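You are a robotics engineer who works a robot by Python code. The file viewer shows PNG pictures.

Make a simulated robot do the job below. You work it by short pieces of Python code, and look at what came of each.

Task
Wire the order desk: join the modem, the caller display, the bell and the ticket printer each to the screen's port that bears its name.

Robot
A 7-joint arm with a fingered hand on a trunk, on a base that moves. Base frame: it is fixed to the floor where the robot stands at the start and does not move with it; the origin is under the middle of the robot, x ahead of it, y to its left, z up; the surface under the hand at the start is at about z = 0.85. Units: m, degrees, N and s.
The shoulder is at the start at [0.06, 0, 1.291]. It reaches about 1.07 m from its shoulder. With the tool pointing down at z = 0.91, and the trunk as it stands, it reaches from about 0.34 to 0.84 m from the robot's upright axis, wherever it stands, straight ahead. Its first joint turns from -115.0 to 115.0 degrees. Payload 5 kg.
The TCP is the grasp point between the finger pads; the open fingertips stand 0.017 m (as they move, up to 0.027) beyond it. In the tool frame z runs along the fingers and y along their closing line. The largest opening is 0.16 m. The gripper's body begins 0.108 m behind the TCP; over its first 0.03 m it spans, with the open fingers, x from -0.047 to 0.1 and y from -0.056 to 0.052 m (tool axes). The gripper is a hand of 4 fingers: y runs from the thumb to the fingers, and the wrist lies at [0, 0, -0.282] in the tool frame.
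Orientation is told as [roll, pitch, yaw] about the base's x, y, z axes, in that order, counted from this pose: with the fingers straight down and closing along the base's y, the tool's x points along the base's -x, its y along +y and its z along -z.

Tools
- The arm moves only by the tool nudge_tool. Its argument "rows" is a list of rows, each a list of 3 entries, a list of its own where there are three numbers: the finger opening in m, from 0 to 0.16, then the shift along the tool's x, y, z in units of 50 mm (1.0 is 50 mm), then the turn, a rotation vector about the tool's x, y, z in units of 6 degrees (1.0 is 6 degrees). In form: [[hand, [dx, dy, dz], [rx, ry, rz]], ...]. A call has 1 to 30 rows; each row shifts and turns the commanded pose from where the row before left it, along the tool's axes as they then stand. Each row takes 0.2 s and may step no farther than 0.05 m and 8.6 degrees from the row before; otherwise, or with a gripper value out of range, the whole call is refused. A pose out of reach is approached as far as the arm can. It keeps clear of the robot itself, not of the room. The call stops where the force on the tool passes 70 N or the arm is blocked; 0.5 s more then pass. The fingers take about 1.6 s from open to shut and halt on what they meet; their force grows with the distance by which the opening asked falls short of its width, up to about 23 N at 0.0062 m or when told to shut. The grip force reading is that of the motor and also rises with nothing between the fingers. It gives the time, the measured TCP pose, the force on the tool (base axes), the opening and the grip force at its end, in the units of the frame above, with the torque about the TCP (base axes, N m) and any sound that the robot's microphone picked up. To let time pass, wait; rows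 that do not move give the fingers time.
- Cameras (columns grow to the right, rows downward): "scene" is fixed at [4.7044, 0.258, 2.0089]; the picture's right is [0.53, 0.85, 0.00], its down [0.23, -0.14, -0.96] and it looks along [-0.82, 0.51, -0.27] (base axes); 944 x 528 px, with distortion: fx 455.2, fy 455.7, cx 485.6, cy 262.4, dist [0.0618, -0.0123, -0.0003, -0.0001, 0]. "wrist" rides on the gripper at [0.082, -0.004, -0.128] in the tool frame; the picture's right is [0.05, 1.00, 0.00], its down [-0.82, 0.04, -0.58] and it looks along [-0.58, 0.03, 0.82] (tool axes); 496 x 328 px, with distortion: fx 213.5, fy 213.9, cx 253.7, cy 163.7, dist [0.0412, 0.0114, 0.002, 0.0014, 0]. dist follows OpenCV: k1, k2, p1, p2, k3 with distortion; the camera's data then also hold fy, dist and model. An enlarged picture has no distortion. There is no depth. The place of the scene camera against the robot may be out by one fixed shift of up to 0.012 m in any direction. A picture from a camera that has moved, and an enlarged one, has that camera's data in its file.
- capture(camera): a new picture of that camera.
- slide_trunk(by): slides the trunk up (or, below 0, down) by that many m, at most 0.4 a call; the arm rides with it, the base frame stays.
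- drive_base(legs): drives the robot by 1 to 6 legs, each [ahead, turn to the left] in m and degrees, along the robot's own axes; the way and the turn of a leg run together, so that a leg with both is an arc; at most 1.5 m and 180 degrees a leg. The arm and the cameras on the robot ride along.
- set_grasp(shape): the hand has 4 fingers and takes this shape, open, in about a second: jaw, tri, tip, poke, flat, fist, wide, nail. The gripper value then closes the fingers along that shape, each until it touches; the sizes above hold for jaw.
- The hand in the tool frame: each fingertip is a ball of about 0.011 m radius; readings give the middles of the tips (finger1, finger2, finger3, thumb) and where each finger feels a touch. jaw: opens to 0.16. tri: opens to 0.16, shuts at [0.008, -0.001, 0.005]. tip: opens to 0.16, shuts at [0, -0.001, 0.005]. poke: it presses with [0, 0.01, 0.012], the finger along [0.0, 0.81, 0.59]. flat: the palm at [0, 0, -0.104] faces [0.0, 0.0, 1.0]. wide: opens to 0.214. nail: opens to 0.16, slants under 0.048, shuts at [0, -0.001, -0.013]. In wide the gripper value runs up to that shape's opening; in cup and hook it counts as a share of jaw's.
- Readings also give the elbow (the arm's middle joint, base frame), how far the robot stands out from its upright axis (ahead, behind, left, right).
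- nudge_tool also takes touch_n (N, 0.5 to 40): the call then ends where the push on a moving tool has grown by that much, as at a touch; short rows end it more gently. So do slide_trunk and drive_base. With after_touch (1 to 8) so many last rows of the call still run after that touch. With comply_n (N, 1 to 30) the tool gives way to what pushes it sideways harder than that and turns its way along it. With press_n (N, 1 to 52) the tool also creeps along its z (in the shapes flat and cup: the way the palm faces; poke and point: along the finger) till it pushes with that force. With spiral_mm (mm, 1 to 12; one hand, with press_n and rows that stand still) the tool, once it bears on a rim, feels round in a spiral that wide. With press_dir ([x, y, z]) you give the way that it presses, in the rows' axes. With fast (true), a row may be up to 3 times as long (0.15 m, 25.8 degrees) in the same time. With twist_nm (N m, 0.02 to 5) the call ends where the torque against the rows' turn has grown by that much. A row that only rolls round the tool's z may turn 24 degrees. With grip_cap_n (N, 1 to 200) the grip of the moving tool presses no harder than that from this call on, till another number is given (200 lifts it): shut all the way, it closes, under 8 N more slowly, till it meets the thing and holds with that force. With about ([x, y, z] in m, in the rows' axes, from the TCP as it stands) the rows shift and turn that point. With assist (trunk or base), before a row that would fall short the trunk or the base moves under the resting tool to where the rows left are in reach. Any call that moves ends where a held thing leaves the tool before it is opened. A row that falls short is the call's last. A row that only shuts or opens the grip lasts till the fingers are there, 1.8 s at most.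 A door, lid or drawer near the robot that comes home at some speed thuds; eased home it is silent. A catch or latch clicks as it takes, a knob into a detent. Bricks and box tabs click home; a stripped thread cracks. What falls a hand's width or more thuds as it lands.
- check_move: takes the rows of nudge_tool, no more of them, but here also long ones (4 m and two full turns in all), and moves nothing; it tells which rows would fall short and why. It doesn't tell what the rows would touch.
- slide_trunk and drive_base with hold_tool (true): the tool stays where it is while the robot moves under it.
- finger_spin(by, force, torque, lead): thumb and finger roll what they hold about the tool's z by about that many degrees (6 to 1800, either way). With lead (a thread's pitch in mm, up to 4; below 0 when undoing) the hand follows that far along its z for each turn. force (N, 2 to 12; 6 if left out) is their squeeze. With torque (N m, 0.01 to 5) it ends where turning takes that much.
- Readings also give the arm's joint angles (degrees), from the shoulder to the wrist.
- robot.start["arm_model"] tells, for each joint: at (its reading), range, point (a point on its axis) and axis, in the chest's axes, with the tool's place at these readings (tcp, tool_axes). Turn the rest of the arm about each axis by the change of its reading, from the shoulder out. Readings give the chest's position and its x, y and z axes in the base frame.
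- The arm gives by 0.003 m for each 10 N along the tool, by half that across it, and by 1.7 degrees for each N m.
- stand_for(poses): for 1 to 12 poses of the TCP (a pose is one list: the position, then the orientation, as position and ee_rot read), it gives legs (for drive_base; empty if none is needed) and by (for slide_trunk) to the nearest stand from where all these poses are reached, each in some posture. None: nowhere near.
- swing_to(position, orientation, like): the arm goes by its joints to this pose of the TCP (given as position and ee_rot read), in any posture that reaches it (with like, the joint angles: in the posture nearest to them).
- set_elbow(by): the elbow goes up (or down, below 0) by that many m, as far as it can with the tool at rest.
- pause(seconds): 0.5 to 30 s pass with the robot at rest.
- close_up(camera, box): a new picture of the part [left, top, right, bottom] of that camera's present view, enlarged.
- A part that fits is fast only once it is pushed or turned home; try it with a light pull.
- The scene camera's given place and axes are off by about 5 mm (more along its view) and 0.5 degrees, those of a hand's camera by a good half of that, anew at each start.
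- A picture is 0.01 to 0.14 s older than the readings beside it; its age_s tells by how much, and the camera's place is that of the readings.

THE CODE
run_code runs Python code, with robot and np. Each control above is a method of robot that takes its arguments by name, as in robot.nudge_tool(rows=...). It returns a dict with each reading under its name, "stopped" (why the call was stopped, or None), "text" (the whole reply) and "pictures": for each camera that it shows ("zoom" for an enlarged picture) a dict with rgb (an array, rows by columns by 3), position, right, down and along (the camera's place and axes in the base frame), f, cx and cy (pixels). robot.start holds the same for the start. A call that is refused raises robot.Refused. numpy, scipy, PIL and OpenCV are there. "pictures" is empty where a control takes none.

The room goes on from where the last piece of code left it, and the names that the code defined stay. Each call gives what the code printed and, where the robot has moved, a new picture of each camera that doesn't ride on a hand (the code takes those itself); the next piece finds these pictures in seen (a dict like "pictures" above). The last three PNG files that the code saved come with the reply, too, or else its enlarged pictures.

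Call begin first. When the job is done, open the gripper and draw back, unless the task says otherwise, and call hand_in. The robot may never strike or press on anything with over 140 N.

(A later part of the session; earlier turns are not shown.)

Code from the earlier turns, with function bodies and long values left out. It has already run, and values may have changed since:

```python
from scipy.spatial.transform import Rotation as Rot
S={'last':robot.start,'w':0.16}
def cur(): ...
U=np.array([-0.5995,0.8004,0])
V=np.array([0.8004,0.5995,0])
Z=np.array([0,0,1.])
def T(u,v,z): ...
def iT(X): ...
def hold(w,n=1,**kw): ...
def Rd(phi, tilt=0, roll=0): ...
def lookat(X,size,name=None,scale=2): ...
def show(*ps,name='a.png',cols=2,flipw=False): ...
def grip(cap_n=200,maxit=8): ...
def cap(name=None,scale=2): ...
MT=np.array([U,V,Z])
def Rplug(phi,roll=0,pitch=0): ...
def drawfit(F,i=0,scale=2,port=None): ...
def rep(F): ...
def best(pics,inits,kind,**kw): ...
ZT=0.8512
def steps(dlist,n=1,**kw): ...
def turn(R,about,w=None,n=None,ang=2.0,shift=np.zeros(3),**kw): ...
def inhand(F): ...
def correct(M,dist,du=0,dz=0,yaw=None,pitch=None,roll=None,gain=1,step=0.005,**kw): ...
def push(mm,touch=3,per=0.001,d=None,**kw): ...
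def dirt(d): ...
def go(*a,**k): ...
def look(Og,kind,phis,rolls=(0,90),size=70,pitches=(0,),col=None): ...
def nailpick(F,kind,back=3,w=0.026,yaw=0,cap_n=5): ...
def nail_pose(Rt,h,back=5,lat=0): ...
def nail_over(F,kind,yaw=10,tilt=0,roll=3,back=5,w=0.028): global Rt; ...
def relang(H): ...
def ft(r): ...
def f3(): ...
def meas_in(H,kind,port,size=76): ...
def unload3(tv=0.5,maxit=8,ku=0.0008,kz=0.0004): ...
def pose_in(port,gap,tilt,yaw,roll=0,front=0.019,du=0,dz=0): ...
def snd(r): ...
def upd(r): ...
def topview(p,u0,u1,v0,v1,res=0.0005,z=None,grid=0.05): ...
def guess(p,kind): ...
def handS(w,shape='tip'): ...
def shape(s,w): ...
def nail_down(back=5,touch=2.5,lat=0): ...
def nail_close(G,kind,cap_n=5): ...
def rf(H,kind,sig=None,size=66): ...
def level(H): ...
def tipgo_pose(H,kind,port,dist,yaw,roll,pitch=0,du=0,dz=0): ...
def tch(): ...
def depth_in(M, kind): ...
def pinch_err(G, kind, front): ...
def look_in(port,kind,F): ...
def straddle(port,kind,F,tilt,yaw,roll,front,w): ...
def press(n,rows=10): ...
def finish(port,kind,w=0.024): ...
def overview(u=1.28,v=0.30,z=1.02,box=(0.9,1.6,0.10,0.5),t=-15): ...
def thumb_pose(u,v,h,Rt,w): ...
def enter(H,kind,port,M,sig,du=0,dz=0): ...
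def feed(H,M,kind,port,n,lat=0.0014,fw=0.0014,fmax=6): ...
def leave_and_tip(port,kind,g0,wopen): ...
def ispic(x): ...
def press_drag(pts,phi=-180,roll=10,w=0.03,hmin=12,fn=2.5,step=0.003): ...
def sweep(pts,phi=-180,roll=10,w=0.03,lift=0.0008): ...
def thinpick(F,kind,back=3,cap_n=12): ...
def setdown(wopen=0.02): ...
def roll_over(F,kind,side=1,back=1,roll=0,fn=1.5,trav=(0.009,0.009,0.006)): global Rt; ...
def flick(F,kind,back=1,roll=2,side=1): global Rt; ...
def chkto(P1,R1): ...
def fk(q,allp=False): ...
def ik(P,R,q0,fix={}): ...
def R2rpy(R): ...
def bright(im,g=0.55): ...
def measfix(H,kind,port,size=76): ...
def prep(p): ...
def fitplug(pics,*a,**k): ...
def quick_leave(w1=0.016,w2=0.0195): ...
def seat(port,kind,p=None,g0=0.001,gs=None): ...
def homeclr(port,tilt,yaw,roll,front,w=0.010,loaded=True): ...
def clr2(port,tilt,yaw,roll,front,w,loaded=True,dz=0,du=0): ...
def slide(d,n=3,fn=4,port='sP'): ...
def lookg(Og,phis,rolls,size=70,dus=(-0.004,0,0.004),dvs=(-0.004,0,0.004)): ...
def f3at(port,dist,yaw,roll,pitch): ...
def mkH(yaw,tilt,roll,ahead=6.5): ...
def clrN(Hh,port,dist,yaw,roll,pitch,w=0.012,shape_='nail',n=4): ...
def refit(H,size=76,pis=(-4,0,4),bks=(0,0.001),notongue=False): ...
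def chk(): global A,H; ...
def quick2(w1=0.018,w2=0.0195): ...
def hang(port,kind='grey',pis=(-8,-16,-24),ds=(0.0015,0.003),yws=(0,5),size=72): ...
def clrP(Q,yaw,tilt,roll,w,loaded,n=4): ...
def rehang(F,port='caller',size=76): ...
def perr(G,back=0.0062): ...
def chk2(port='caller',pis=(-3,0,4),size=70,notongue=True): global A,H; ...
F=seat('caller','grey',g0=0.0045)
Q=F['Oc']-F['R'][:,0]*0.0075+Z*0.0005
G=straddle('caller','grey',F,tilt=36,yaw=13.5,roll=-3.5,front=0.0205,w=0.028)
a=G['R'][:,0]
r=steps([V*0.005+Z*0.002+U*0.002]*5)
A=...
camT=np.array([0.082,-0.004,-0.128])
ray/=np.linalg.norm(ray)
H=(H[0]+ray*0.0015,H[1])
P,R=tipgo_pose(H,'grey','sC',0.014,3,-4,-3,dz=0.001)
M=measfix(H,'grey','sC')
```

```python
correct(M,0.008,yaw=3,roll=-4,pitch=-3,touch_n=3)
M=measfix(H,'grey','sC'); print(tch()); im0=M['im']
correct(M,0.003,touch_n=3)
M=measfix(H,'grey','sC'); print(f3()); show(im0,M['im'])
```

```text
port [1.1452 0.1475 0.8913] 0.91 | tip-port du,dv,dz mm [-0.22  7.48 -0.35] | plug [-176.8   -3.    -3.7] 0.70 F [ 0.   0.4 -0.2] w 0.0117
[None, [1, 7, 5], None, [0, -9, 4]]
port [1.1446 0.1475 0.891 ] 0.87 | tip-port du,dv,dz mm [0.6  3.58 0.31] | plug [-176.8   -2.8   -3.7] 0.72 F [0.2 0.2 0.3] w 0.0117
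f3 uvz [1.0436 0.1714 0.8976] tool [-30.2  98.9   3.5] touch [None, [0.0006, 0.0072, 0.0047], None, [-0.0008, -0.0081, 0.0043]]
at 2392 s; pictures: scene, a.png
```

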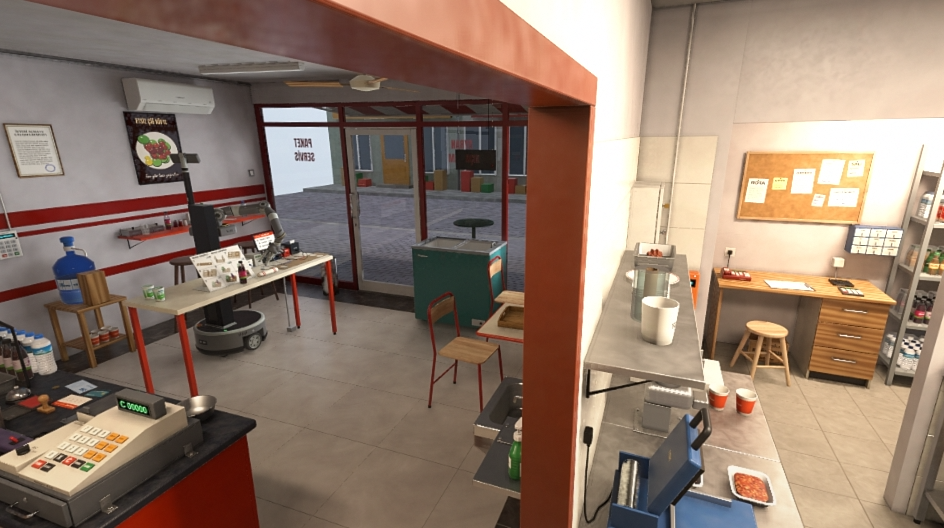

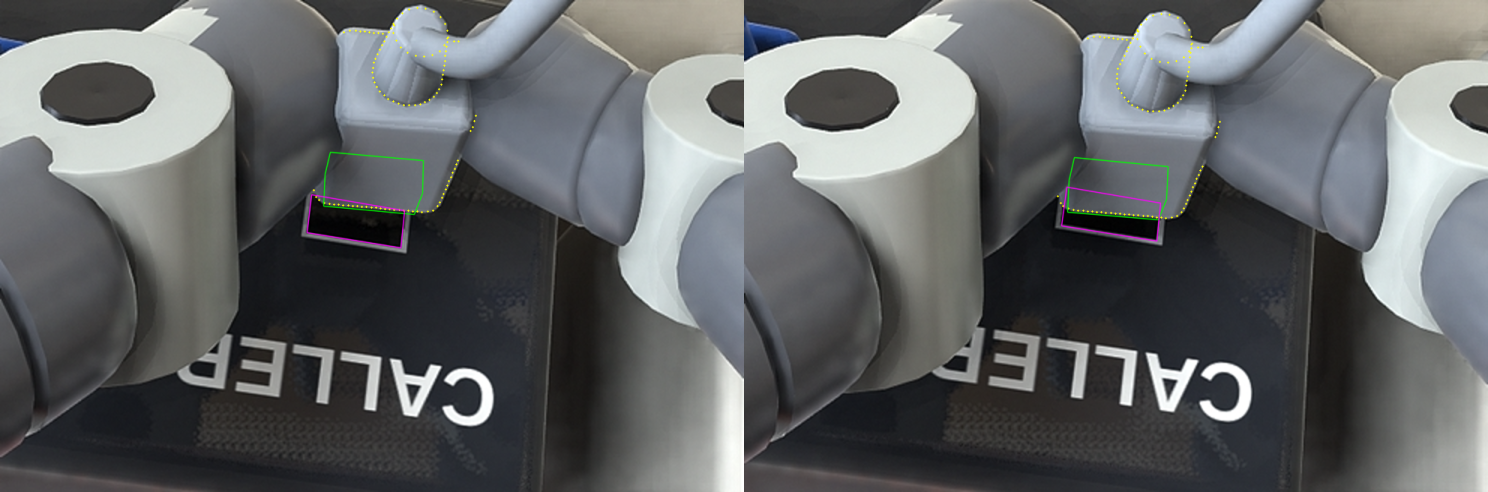

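```python
steps([-U*0.0004])
r=push(8,4)
M=measfix(H,'grey','sC'); print(f3()); show(M['im'],M['pics'][0])
```

```text
push [ 0.8 -5.8  0.1] F [-0.2  4.   0. ]  | sound: []
port [1.146  0.1475 0.8907] 0.88 | tip-port du,dv,dz mm [-0.05 -1.93  0.31] | plug [-176.8   -2.8   -3.6] 0.58 F [-0.1  3.2 -0.4] w 0.0117
f3 uvz [1.0443 0.1656 0.8978] tool [-30.2  98.9   3.5] touch [None, [0.0006, 0.0074, 0.0057], None, [-0.001, -0.0087, 0.0038]]
at 2395 s; pictures: scene, a.png
```

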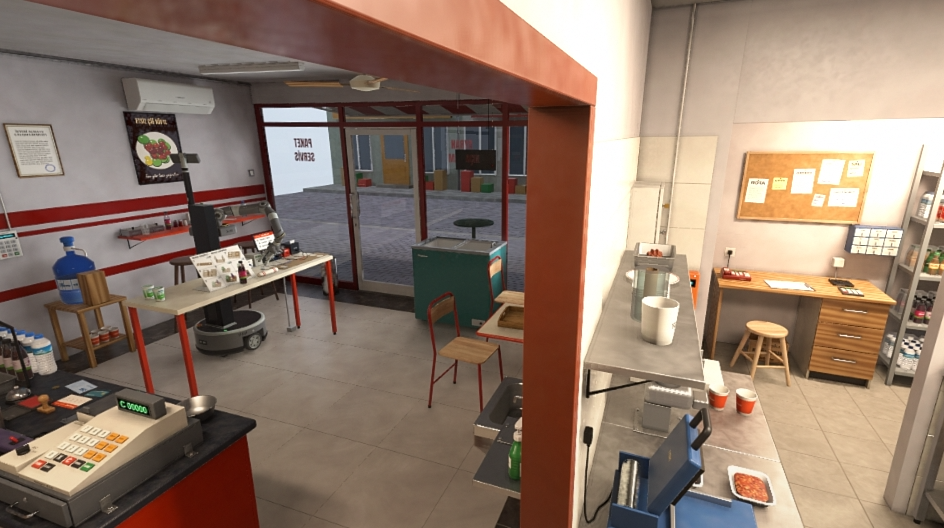

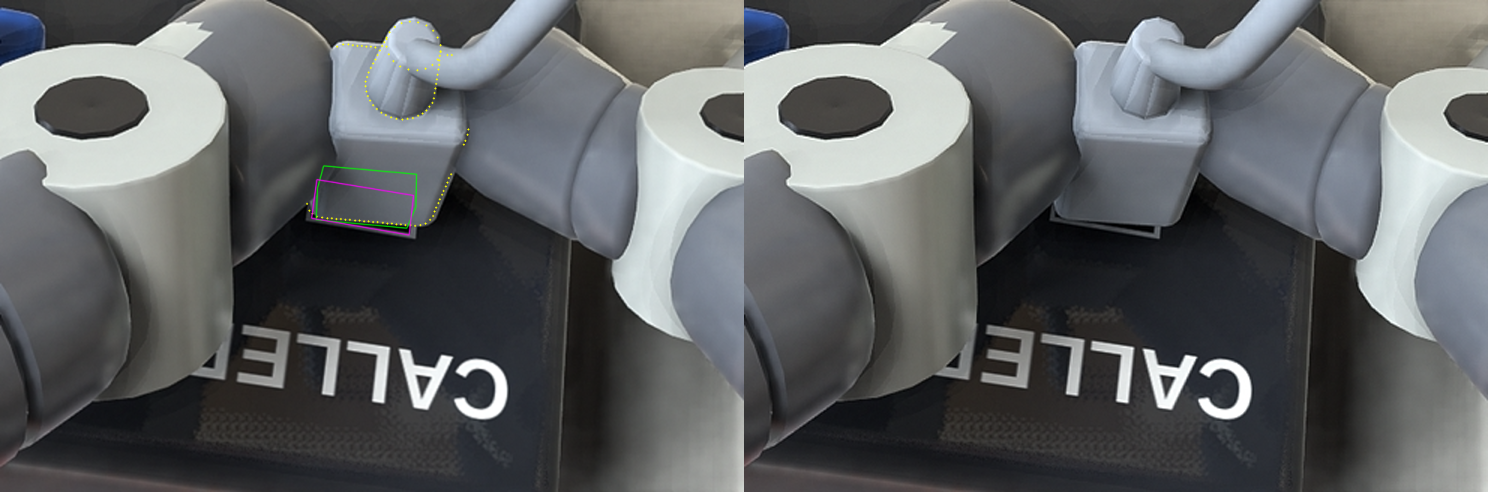

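```python
P,R=cur(); ab=R.T@(M['tip']-P); a=relang((None,Rplug(-180).T@R)) if False else None
Rn=Rot.from_rotvec(-V*np.radians(1.5)).as_matrix()@R
if (Rn[:,1]@Z)<(R[:,1]@Z): Rn=Rot.from_rotvec(V*np.radians(1.5)).as_matrix()@R
turn(Rn,ab,n=2)
r=press(8,8)
M=measfix(H,'grey','sC'); print(f3()); show(M['im'],M['pics'][0])
```

```text
press 8 None [ 0.5  6.3 -0.5] [1.147  0.1756 0.893 ] w 0.0118 [None, [1, 7, 7], None, [0, -10, 3]] []
port [1.1457 0.1475 0.8908] 0.87 | tip-port du,dv,dz mm [ 0.33 -3.    0.82] | plug [-176.9   -2.7   -2.3] 0.57 F [ 0.6  7.5 -1.4] w 0.0118
f3 uvz [1.0445 0.1651 0.9016] tool [-30.2  98.9   3.5] touch [None, [0.0007, 0.0062, 0.0062], None, [-0.001, -0.009, 0.0043]]
at 2398 s; pictures: scene, a.png
```

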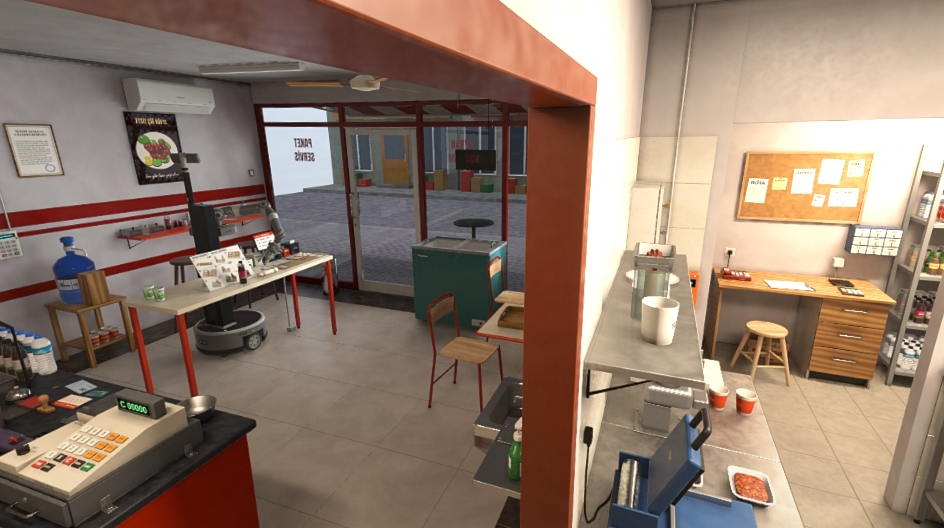

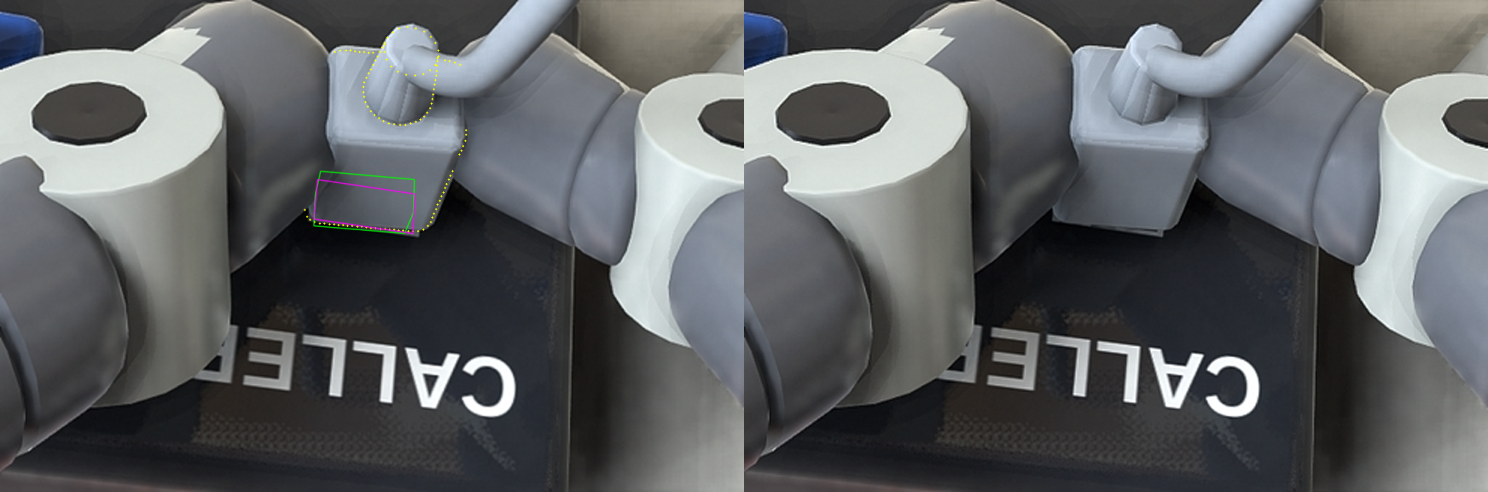

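```python
r=steps([-U*0.0002]*4+[np.zeros(3)]*6,press_n=12,press_dir=dirt(-V)); print(r['stopped'],np.round(MT@r['contact_force'],1),iT(cur()[0]),tch(),snd(r))
M=measfix(H,'grey','sC'); print(f3()); show(M['im'],M['pics'][0])
```

```text
None [ 1.3 12.4 -0.9] [1.1471 0.1732 0.8933] [None, [1, 7, 5], None, [-2, -8, 4]] []
port [1.1454 0.1475 0.8913] 0.89 | tip-port du,dv,dz mm [ 0.15 -4.85  0.48] | plug [-176.8   -2.6   -2.3] 0.55 F [ 1.3 11.4 -0.8] w 0.0118
f3 uvz [1.0445 0.1626 0.9016] tool [-30.2  98.9   3.5] touch [None, [0.0006, 0.0075, 0.0058], None, [-0.0016, -0.0092, 0.0038]]
at 2400 s; pictures: scene, a.png
```

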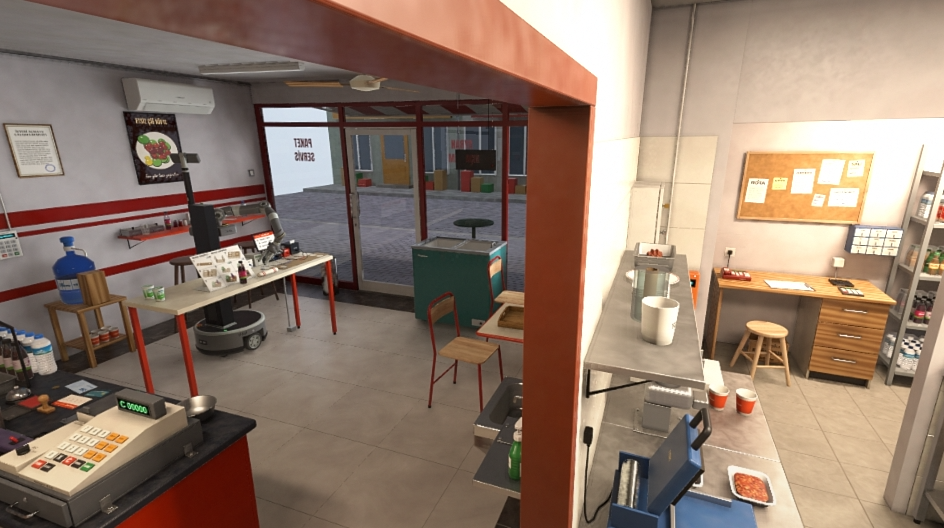

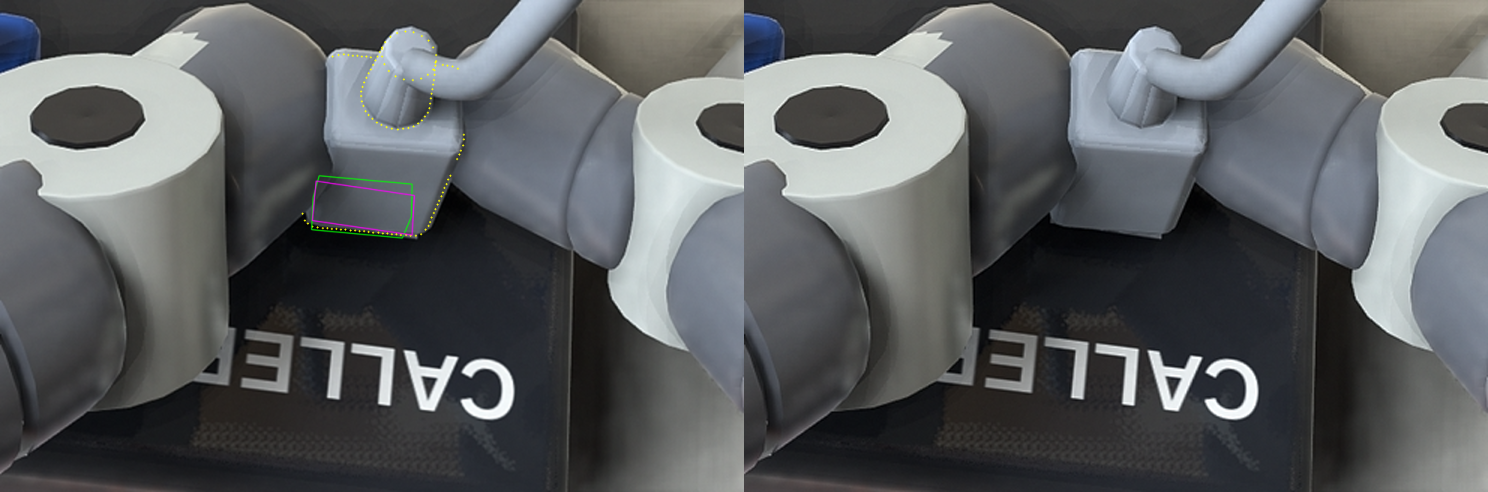

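```python
r=press(17,10)
M=measfix(H,'grey','sC'); print(f3()); show(M['im'],M['pics'][0])
```

```text
press 17 None [ 2.1 13.7 -1.3] [1.1468 0.1719 0.8933] w 0.0119 [None, [1, 7, 5], None, [-1, -9, 4]] []
port [1.1457 0.1475 0.8907] 0.86 | tip-port du,dv,dz mm [ 0.08 -7.2   1.13] | plug [-177.    -2.6   -2.2] 0.47 F [ 2.  13.2 -1.1] w 0.0119
f3 uvz [1.0442 0.1613 0.9016] tool [-30.2  98.9   3.5] touch [None, [0.0013, 0.0067, 0.0052], None, [-0.0015, -0.0096, 0.0033]]
at 2403 s; pictures: scene, a.png
```

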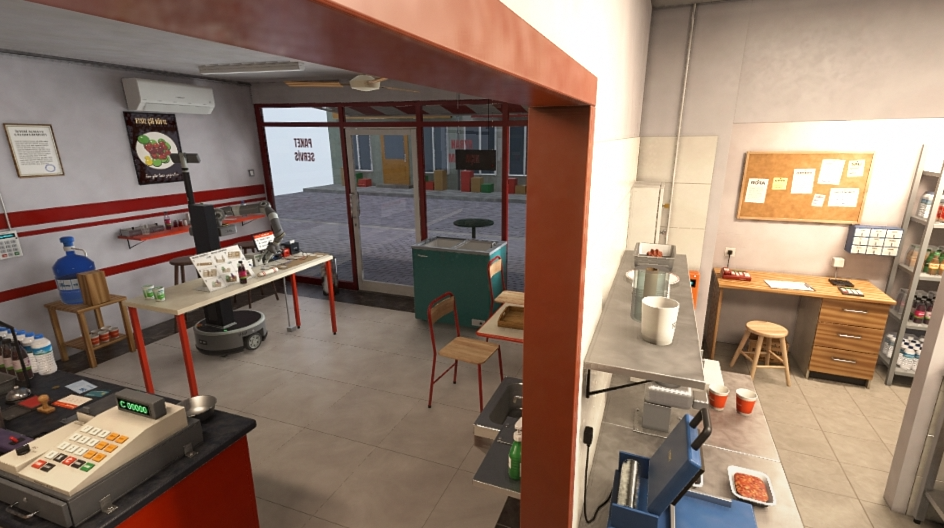

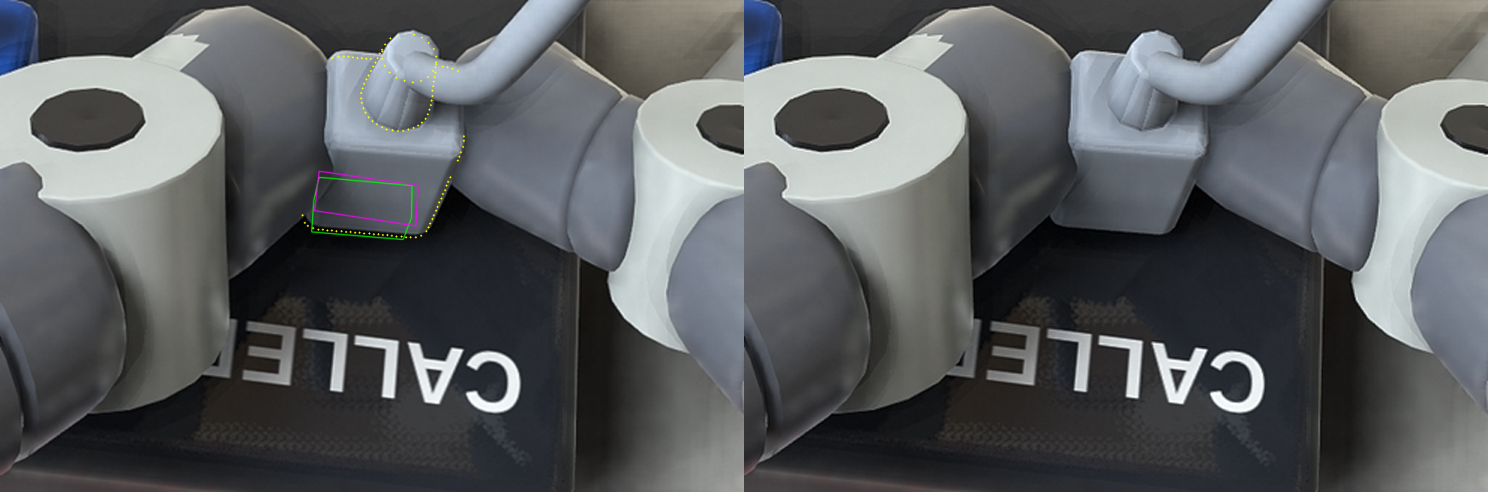

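```python
r=press(19,8)
M=measfix(H,'grey','sC'); print(f3()); show(M['im'],M['pics'][0])
```

```text
!! ['heard: snap']
press 19 None [ 1.9 18.4 -0.9] [1.1446 0.1703 0.8926] w 0.0122 [None, [2, 8, 6], [-38, 97, 8], [-1, -9, 4]] ['heard: snap']
port [1.1442 0.1475 0.8907] 0.82 | tip-port du,dv,dz mm [-0.32 -9.33  1.14] | plug [-176.7   -2.5   -2.3] 0.30 F [ 0.6 17.9 -0.7] w 0.0122
f3 uvz [1.042  0.1596 0.9009] tool [-30.2  98.9   3.5] touch [None, [0.0008, 0.0084, 0.0055], [-0.0384, 0.0974, 0.0078], [-0.0006, -0.0091, 0.0042]]
at 2405 s; pictures: scene, a.png
```

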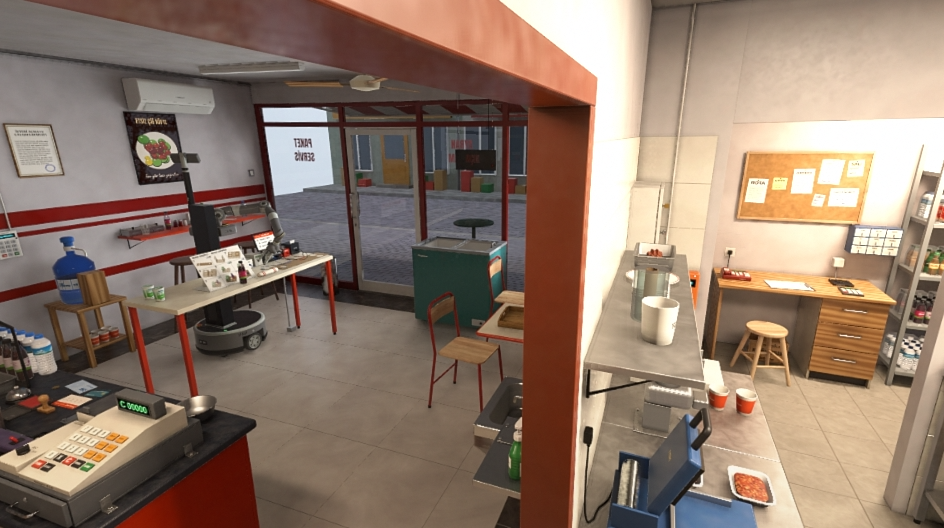

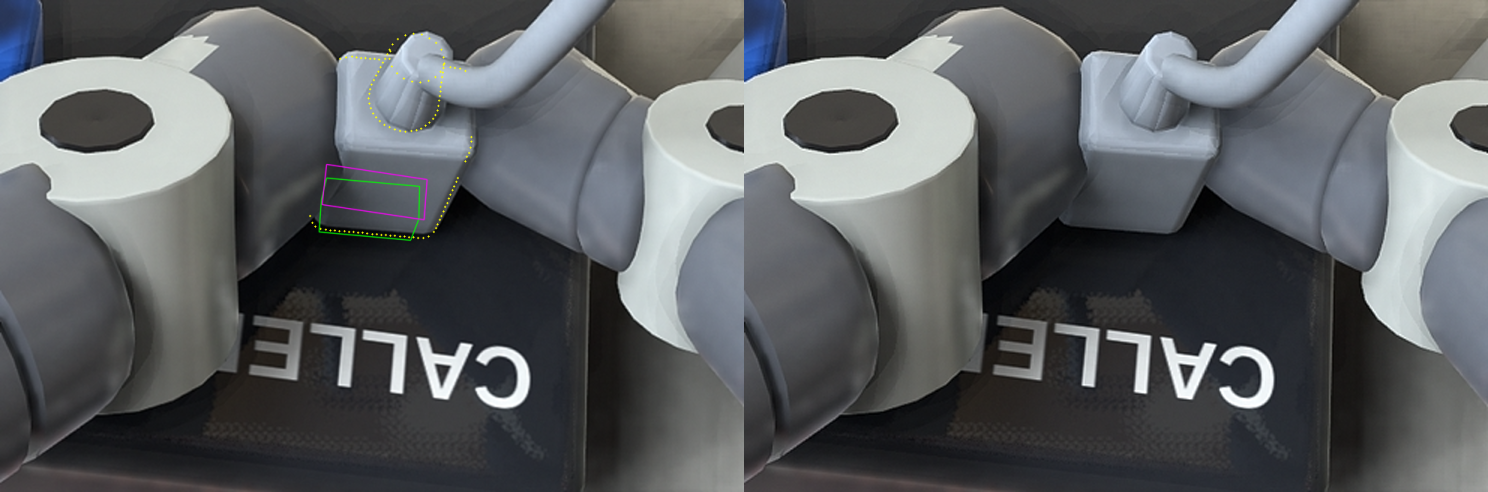

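```python
F=finish('sC','grey',w=0.0205); show(F['im'],cap())
```

```text
unload [1.1467 0.169  0.8922] [ 2.1 -0.4  2.6]
unload [1.1467 0.1692 0.8923] [ 1.6 -3.9  1.8]
pull moved mm 0.2
unload [1.1467 0.1689 0.892 ] [1.9 1.2 2.4]
unload [1.1465 0.1693 0.8936] [-0.4 -0.2 -0.7]
[None, None, None, None]
[None, None, None, None] [0.3, -0.6, -0.9]
go [1.1469 0.2102 0.9467] clr 0.0127 thumb sbase F [0.6, -0.7, 0.3] J [34, 72, -66, 104, 45, 84, 27]  
go [1.1461 0.2057 0.9291] clr 0.011 f3 caller F [-0.4, 0.2, 0.3] J [25, 71, -66, 120, 72, 67, 19]  
[np.float32(0.9), np.float32(0.88), np.float32(0.88), np.float32(0.88), np.float32(0.88), np.float32(0.88), np.float32(0.84), np.float32(0.84), np.float32(0.56), np.float32(0.54), np.float32(0.49), np.float32(0.49)]
sC gap body-face mm 0.09 ray shift 0.6 [-177.2   -2.4   -2.7] 0.90 0.97 port [1.1454 0.1475 0.8917]
at 2427 s; pictures: scene, a.png
```

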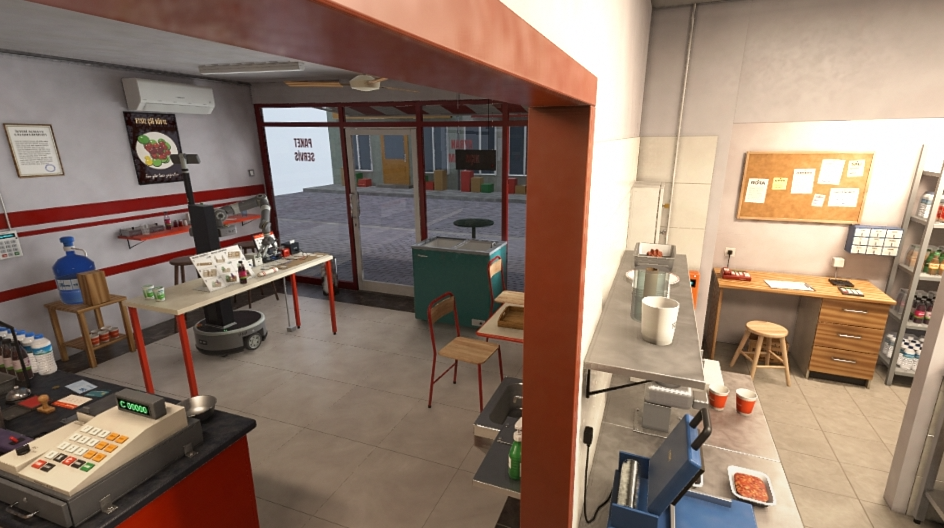

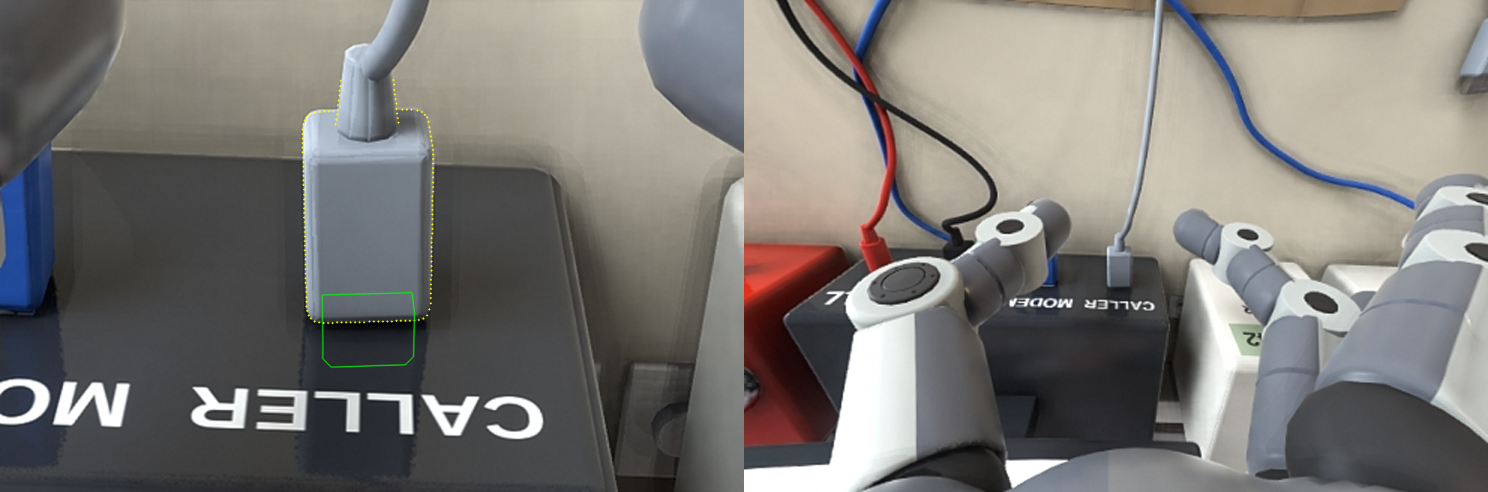

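```python
go(1.10,0.27,0.98,Rd(-180,0),w=0.05)
overview(1.04,0.30,1.0,(0.82,1.32,0.13,0.52))
```

```text
go [1.1    0.2703 0.9786] clr 0.0192 f3 caller F [0.2, 0.3, -0.4] J [37, 70, -70, 104, 52, 78, 23]  
go [1.04   0.3006 1.0012] clr 0.0949 f3 caller F [-0.8, -0.3, -0.5] J [40, 67, -71, 112, 70, 68, 9]
at 2430 s; pictures: scene, t.png
```

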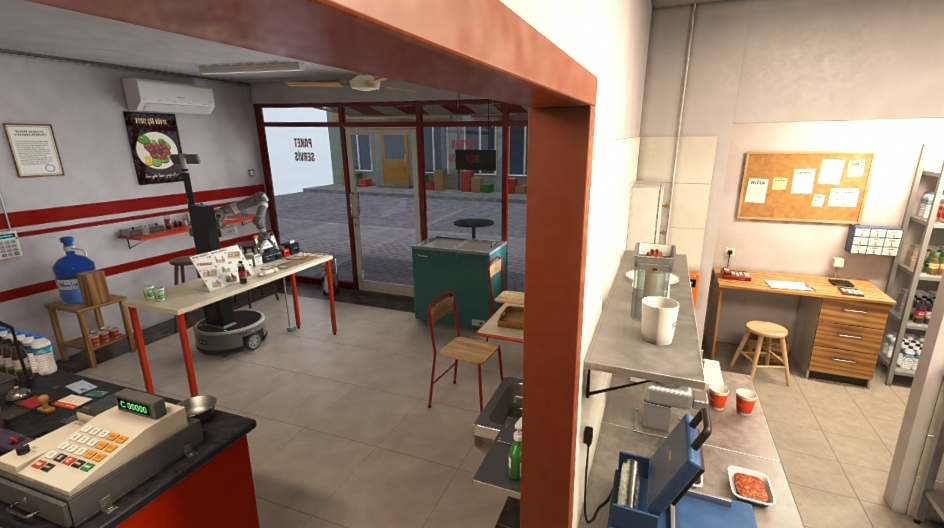

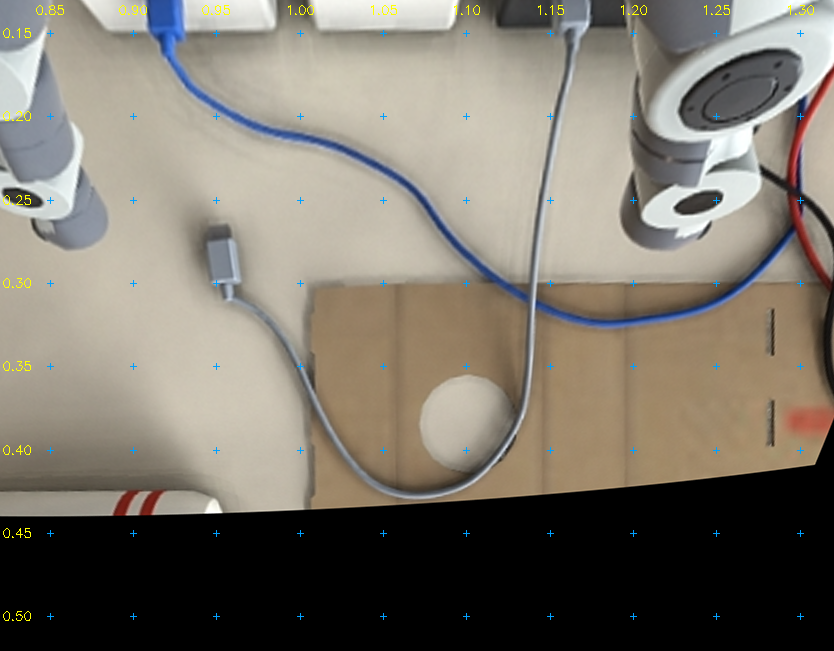

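```python
go(0.96,0.29,0.98,Rd(-180,0),w=0.05)
shape('nail',0.03)
go(0.952,0.29,0.915,Rd(-205,10),margin=0.003,ang=6); upd(robot.pause(seconds=0.5)); Og=T(0.9545,0.284,ZT+0.0055)
p1=lookat(Og,70)
go(0.956,0.288,0.91,Rd(-140,12),margin=0.003,ang=6); upd(robot.pause(seconds=0.5)); p2=lookat(Og,70)
F=best([p1,p2],[(Og+U*du+V*dv_,Rplug(-173,0,pi)) for du in(-.003,0,.003) for dv_ in(-.003,0,.003) for pi in(0,-9)],'grey',sig=(.004,.004,.002,15,8,10)); rep(F)
show(drawfit(F,0),drawfit(F,1))
```

```text
go [0.9606 0.2897 0.9791] clr 0.042 f1 sign4 F [-0.1, -0.1, -0.7] J [55, 70, -68, 99, 50, 78, 12]  
nail 0.0309
go [0.9533 0.2869 0.9149] clr 0.0381 f1 sign4 F [0.2, -0.3, 0.2] J [62, 81, -67, 86, 46, 91, 35]  
go [0.9558 0.2887 0.9115] clr 0.0211 f1 wrap F [-0.7, -0.3, -0.4] J [59, 75, -59, 88, 38, 72, -12]  
O [0.9538 0.2871 0.8565] phi,pitch(down+),roll [-173.1    0.6    3. ] score 0.78 sd [0.44 0.43 0.5 ] [0.7 0.3 0.1]
at 2441 s; pictures: scene, a.png
```

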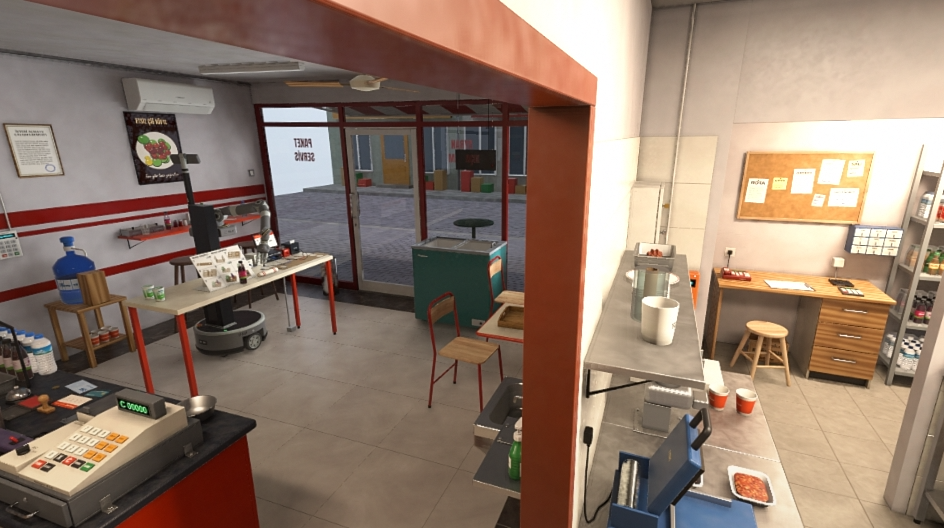

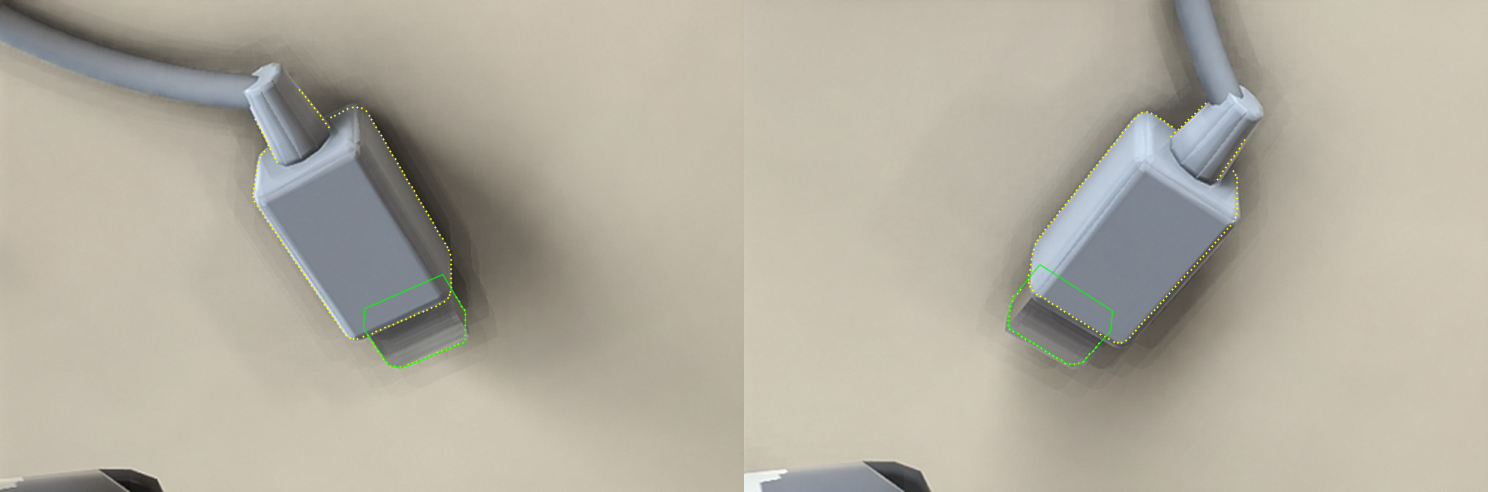

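```python
F['pics']=[p1]
G=nail_over(F,'grey',yaw=8,tilt=10,roll=3.3,back=8.5,w=0.027)
nail_down(8.5)
A=nail_close(G,'grey'); H=inhand(A)
show(drawfit(G,1),drawfit(A))
for yw in(3,5,7): print(yw,clrN(H,'caller',-0.003,yw,5,-4))
```

```text
go [0.9517 0.2941 0.8803] clr 0.0226 f1 wrap F [0.7, -0.1, 0.1] J [60, 81, -61, 86, 44, 76, 9]  
O [0.9537 0.2881 0.8586] phi,pitch(down+),roll [-173.     0.4    0. ] score 0.81 sd [0.45 0.42 0.48] [0.4 0.3 0.1]
go [0.9526 0.296  0.8586] clr 0.0429 f3 signbase F [0.3, -0.6, -0.4] J [60, 83, -60, 84, 46, 75, 10]  
stopped in row 10: t [0.953  0.2949 0.8507] [-0.5, -0.4, 1.0] [None, None, None, [0.0087, -0.0199, -0.0016]] [-25.   11.9   4.9] [23.6 12.3 11.5]
w 0.0118 g 4.6 f1 [30.0, 113.8, -6.1] f2 [0.0, 15.0, -12.3] f3 [-29.0, 100.5, 1.9] th [0.9, -20.3, -13.3] [[0.0321, 0.1139, 0.0031], [0.0009, 0.0074, -0.0121], None, [-0.0003, -0.0089, -0.0122]] [0.4, -0.1, 2.2] [-19.9  11.5   7.1] [15.2 13.  11. ] [0.9531 0.2951 0.8511]
O [0.9539 0.2894 0.8595] phi,pitch(down+),roll [-169.7    1.5    4.3] score 0.69 sd [0.36 0.09 0.36] [0.6 0.4 0.1]
[-5.8 -1.8 -7.7] [ 4.8 11.2 -0.3]
3 [(-5.4, 'f3-modem'), (-2.5, 'f3-plug_modem'), (5.7, 'thumb-sbase'), (6.3, 'thumb-caller')]
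5 [(-2.1, 'f3-plug_modem'), (-1.9, 'f3-modem'), (3.1, 'thumb-sbase'), (4.8, 'thumb-caller')]
7 [(-1.6, 'f3-plug_modem'), (0.2, 'thumb-sbase'), (1.6, 'f3-modem'), (3.4, 'thumb-caller')]
at 2449 s; pictures: scene, a.png
```

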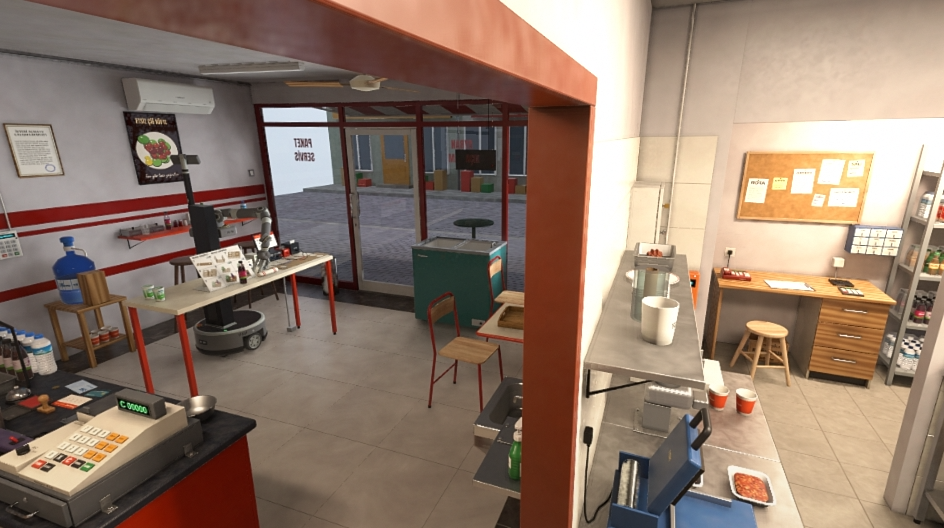

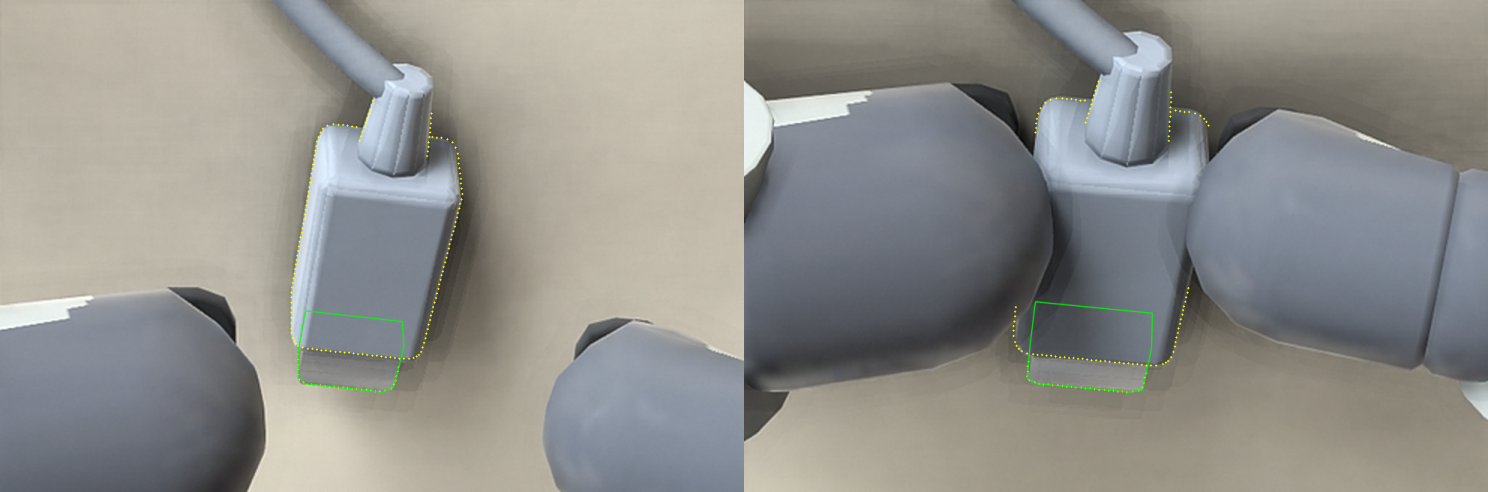

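```python
r=steps([Z*0.002]*8); print(r['stopped'],ft(r),tch())
r=hold(0,6,grip_cap_n=8); print(ft(r),tch())
A=rf(H,'grey'); H=inhand(A); show(drawfit(A),A['pics'][0])
for yw in(3,5,7): print(yw,clrN(H,'caller',-0.003,yw,5,-4),f3at('caller',-0.003,yw,5,-4)[0])
```

```text
None w 0.0117 g 5.5 f1 [30.1, 111.0, -3.2] f2 [0.0, 15.0, -12.3] f3 [-29.0, 100.5, 1.9] th [0.9, -20.3, -13.3] [None, [1, 7, -12], None, [-1, -9, -12]]
w 0.0105 g 7.6 f1 [30.5, 98.1, 2.5] f2 [0.0, 15.0, -12.3] f3 [-30.0, 94.7, 4.0] th [0.3, -18.4, -12.7] [None, [1, 7, -12], None, [-1, -8, -12]]
inhand [-5.7 -1.9 -7.8] [ 4.6 11.7  0.8] 0.80 w 0.0105 g 8.1
3 [(-5.8, 'f3-modem'), (-2.5, 'f3-plug_modem'), (5.1, 'thumb-plug_sC'), (5.8, 'thumb-sbase')] [0.9507 0.1535 0.8937]
5 [(-2.3, 'f3-modem'), (-2.1, 'f3-plug_modem'), (3.2, 'thumb-sbase'), (4.5, 'thumb-plug_sC')] [0.951  0.1569 0.8937]
7 [(-1.6, 'f3-plug_modem'), (0.3, 'thumb-sbase'), (1.1, 'f3-modem'), (3.3, 'thumb-caller')] [0.9515 0.1604 0.8937]
at 2453 s; pictures: scene, a.png
```

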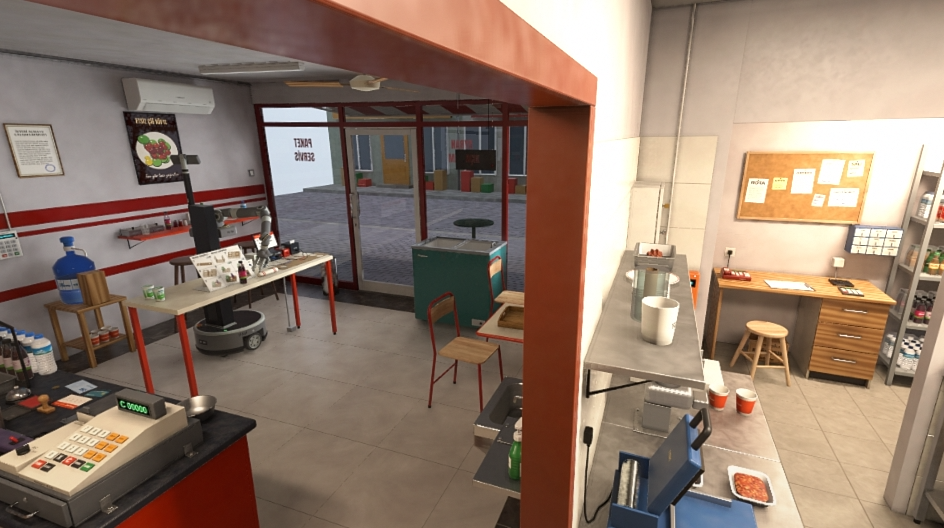

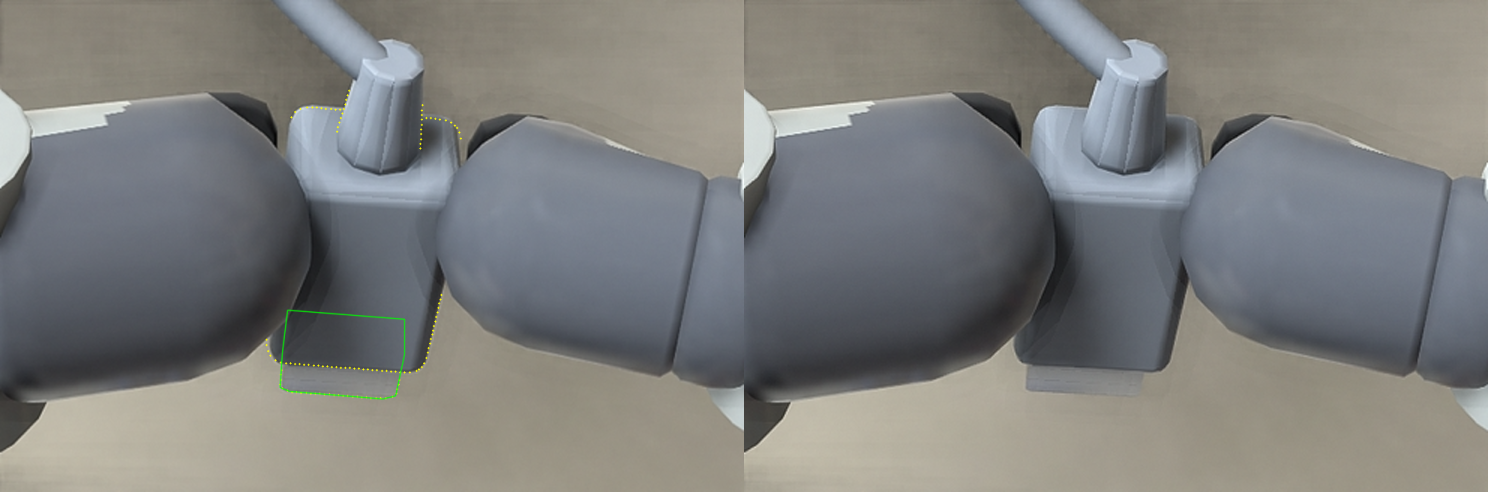

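```python
go(*iT(cur()[0]+Z*0.025),margin=0.002,step=0.008)
P,R=tipgo_pose(H,'grey','caller',0.03,6.5,3,-4,dz=0.004)
go(1.06,0.275,0.895,R,margin=0.002,step=0.012,ang=4)
go(1.088,0.225,0.893,margin=0.002,step=0.012)
go(*iT(P),R,margin=0.001,step=0.010,ang=4)
A=rf(H,'grey'); H=inhand(A); print(ft(S['last']))
P,R=tipgo_pose(H,'grey','caller',0.016,6.5,3,-4,dz=0.0005,du=0.001)
go(*iT(P),R,margin=-0.01,step=0.004,ang=2)
M=measfix(H,'grey','caller'); print(f3())
show(drawfit(A),M['im'])
```

```text
go [0.9533 0.2941 0.8909] clr 0.0601 f1 wrap F [1.4, 0.5, 0.6] J [59, 79, -62, 87, 43, 76, 9]  
go [1.0599 0.2752 0.8943] clr 0.0629 f1 wrap F [-0.6, 1.0, 0.4] J [49, 80, -62, 85, 37, 86, 21]  
go [1.0885 0.224  0.8923] clr 0.0291 thumb plug_sC F [-0.2, 0.1, -1.0] J [42, 78, -61, 96, 40, 82, 21]  
go [1.049  0.2035 0.8844] clr 0.0079 f3 plug_modem F [0.6, -0.4, -0.4] J [44, 77, -61, 101, 42, 77, 16]  
inhand [-5.3 -1.9 -8.1] [ 4.8 12.2  1.6] 0.83 w 0.0105 g 7.9
w 0.0105 g 7.9 f1 [30.1, 97.2, 4.1] f2 [0.0, 15.0, -12.3] f3 [-30.0, 94.7, 4.0] th [0.3, -18.4, -12.7]
go [1.0514 0.19   0.883 ] clr -0.0006 f3 plug_modem F [1.9, 2.5, 0.3] J [42, 77, -61, 102, 43, 76, 17]  
port [1.0484 0.1475 0.892 ] 0.92 | tip-port du,dv,dz mm [ 2.31 16.95  1.23] | plug [-172.8   -4.3    3.3] 0.94 F [0.9 3.5 0.2] w 0.0105
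f3 uvz [0.953  0.1804 0.8951] tool [-30.   94.7   4. ] touch [None, [0.0012, 0.0063, -0.0113], [-0.0358, 0.1047, 0.0118], [-0.0011, -0.009, -0.0117]]
at 2462 s; pictures: scene, a.png
```

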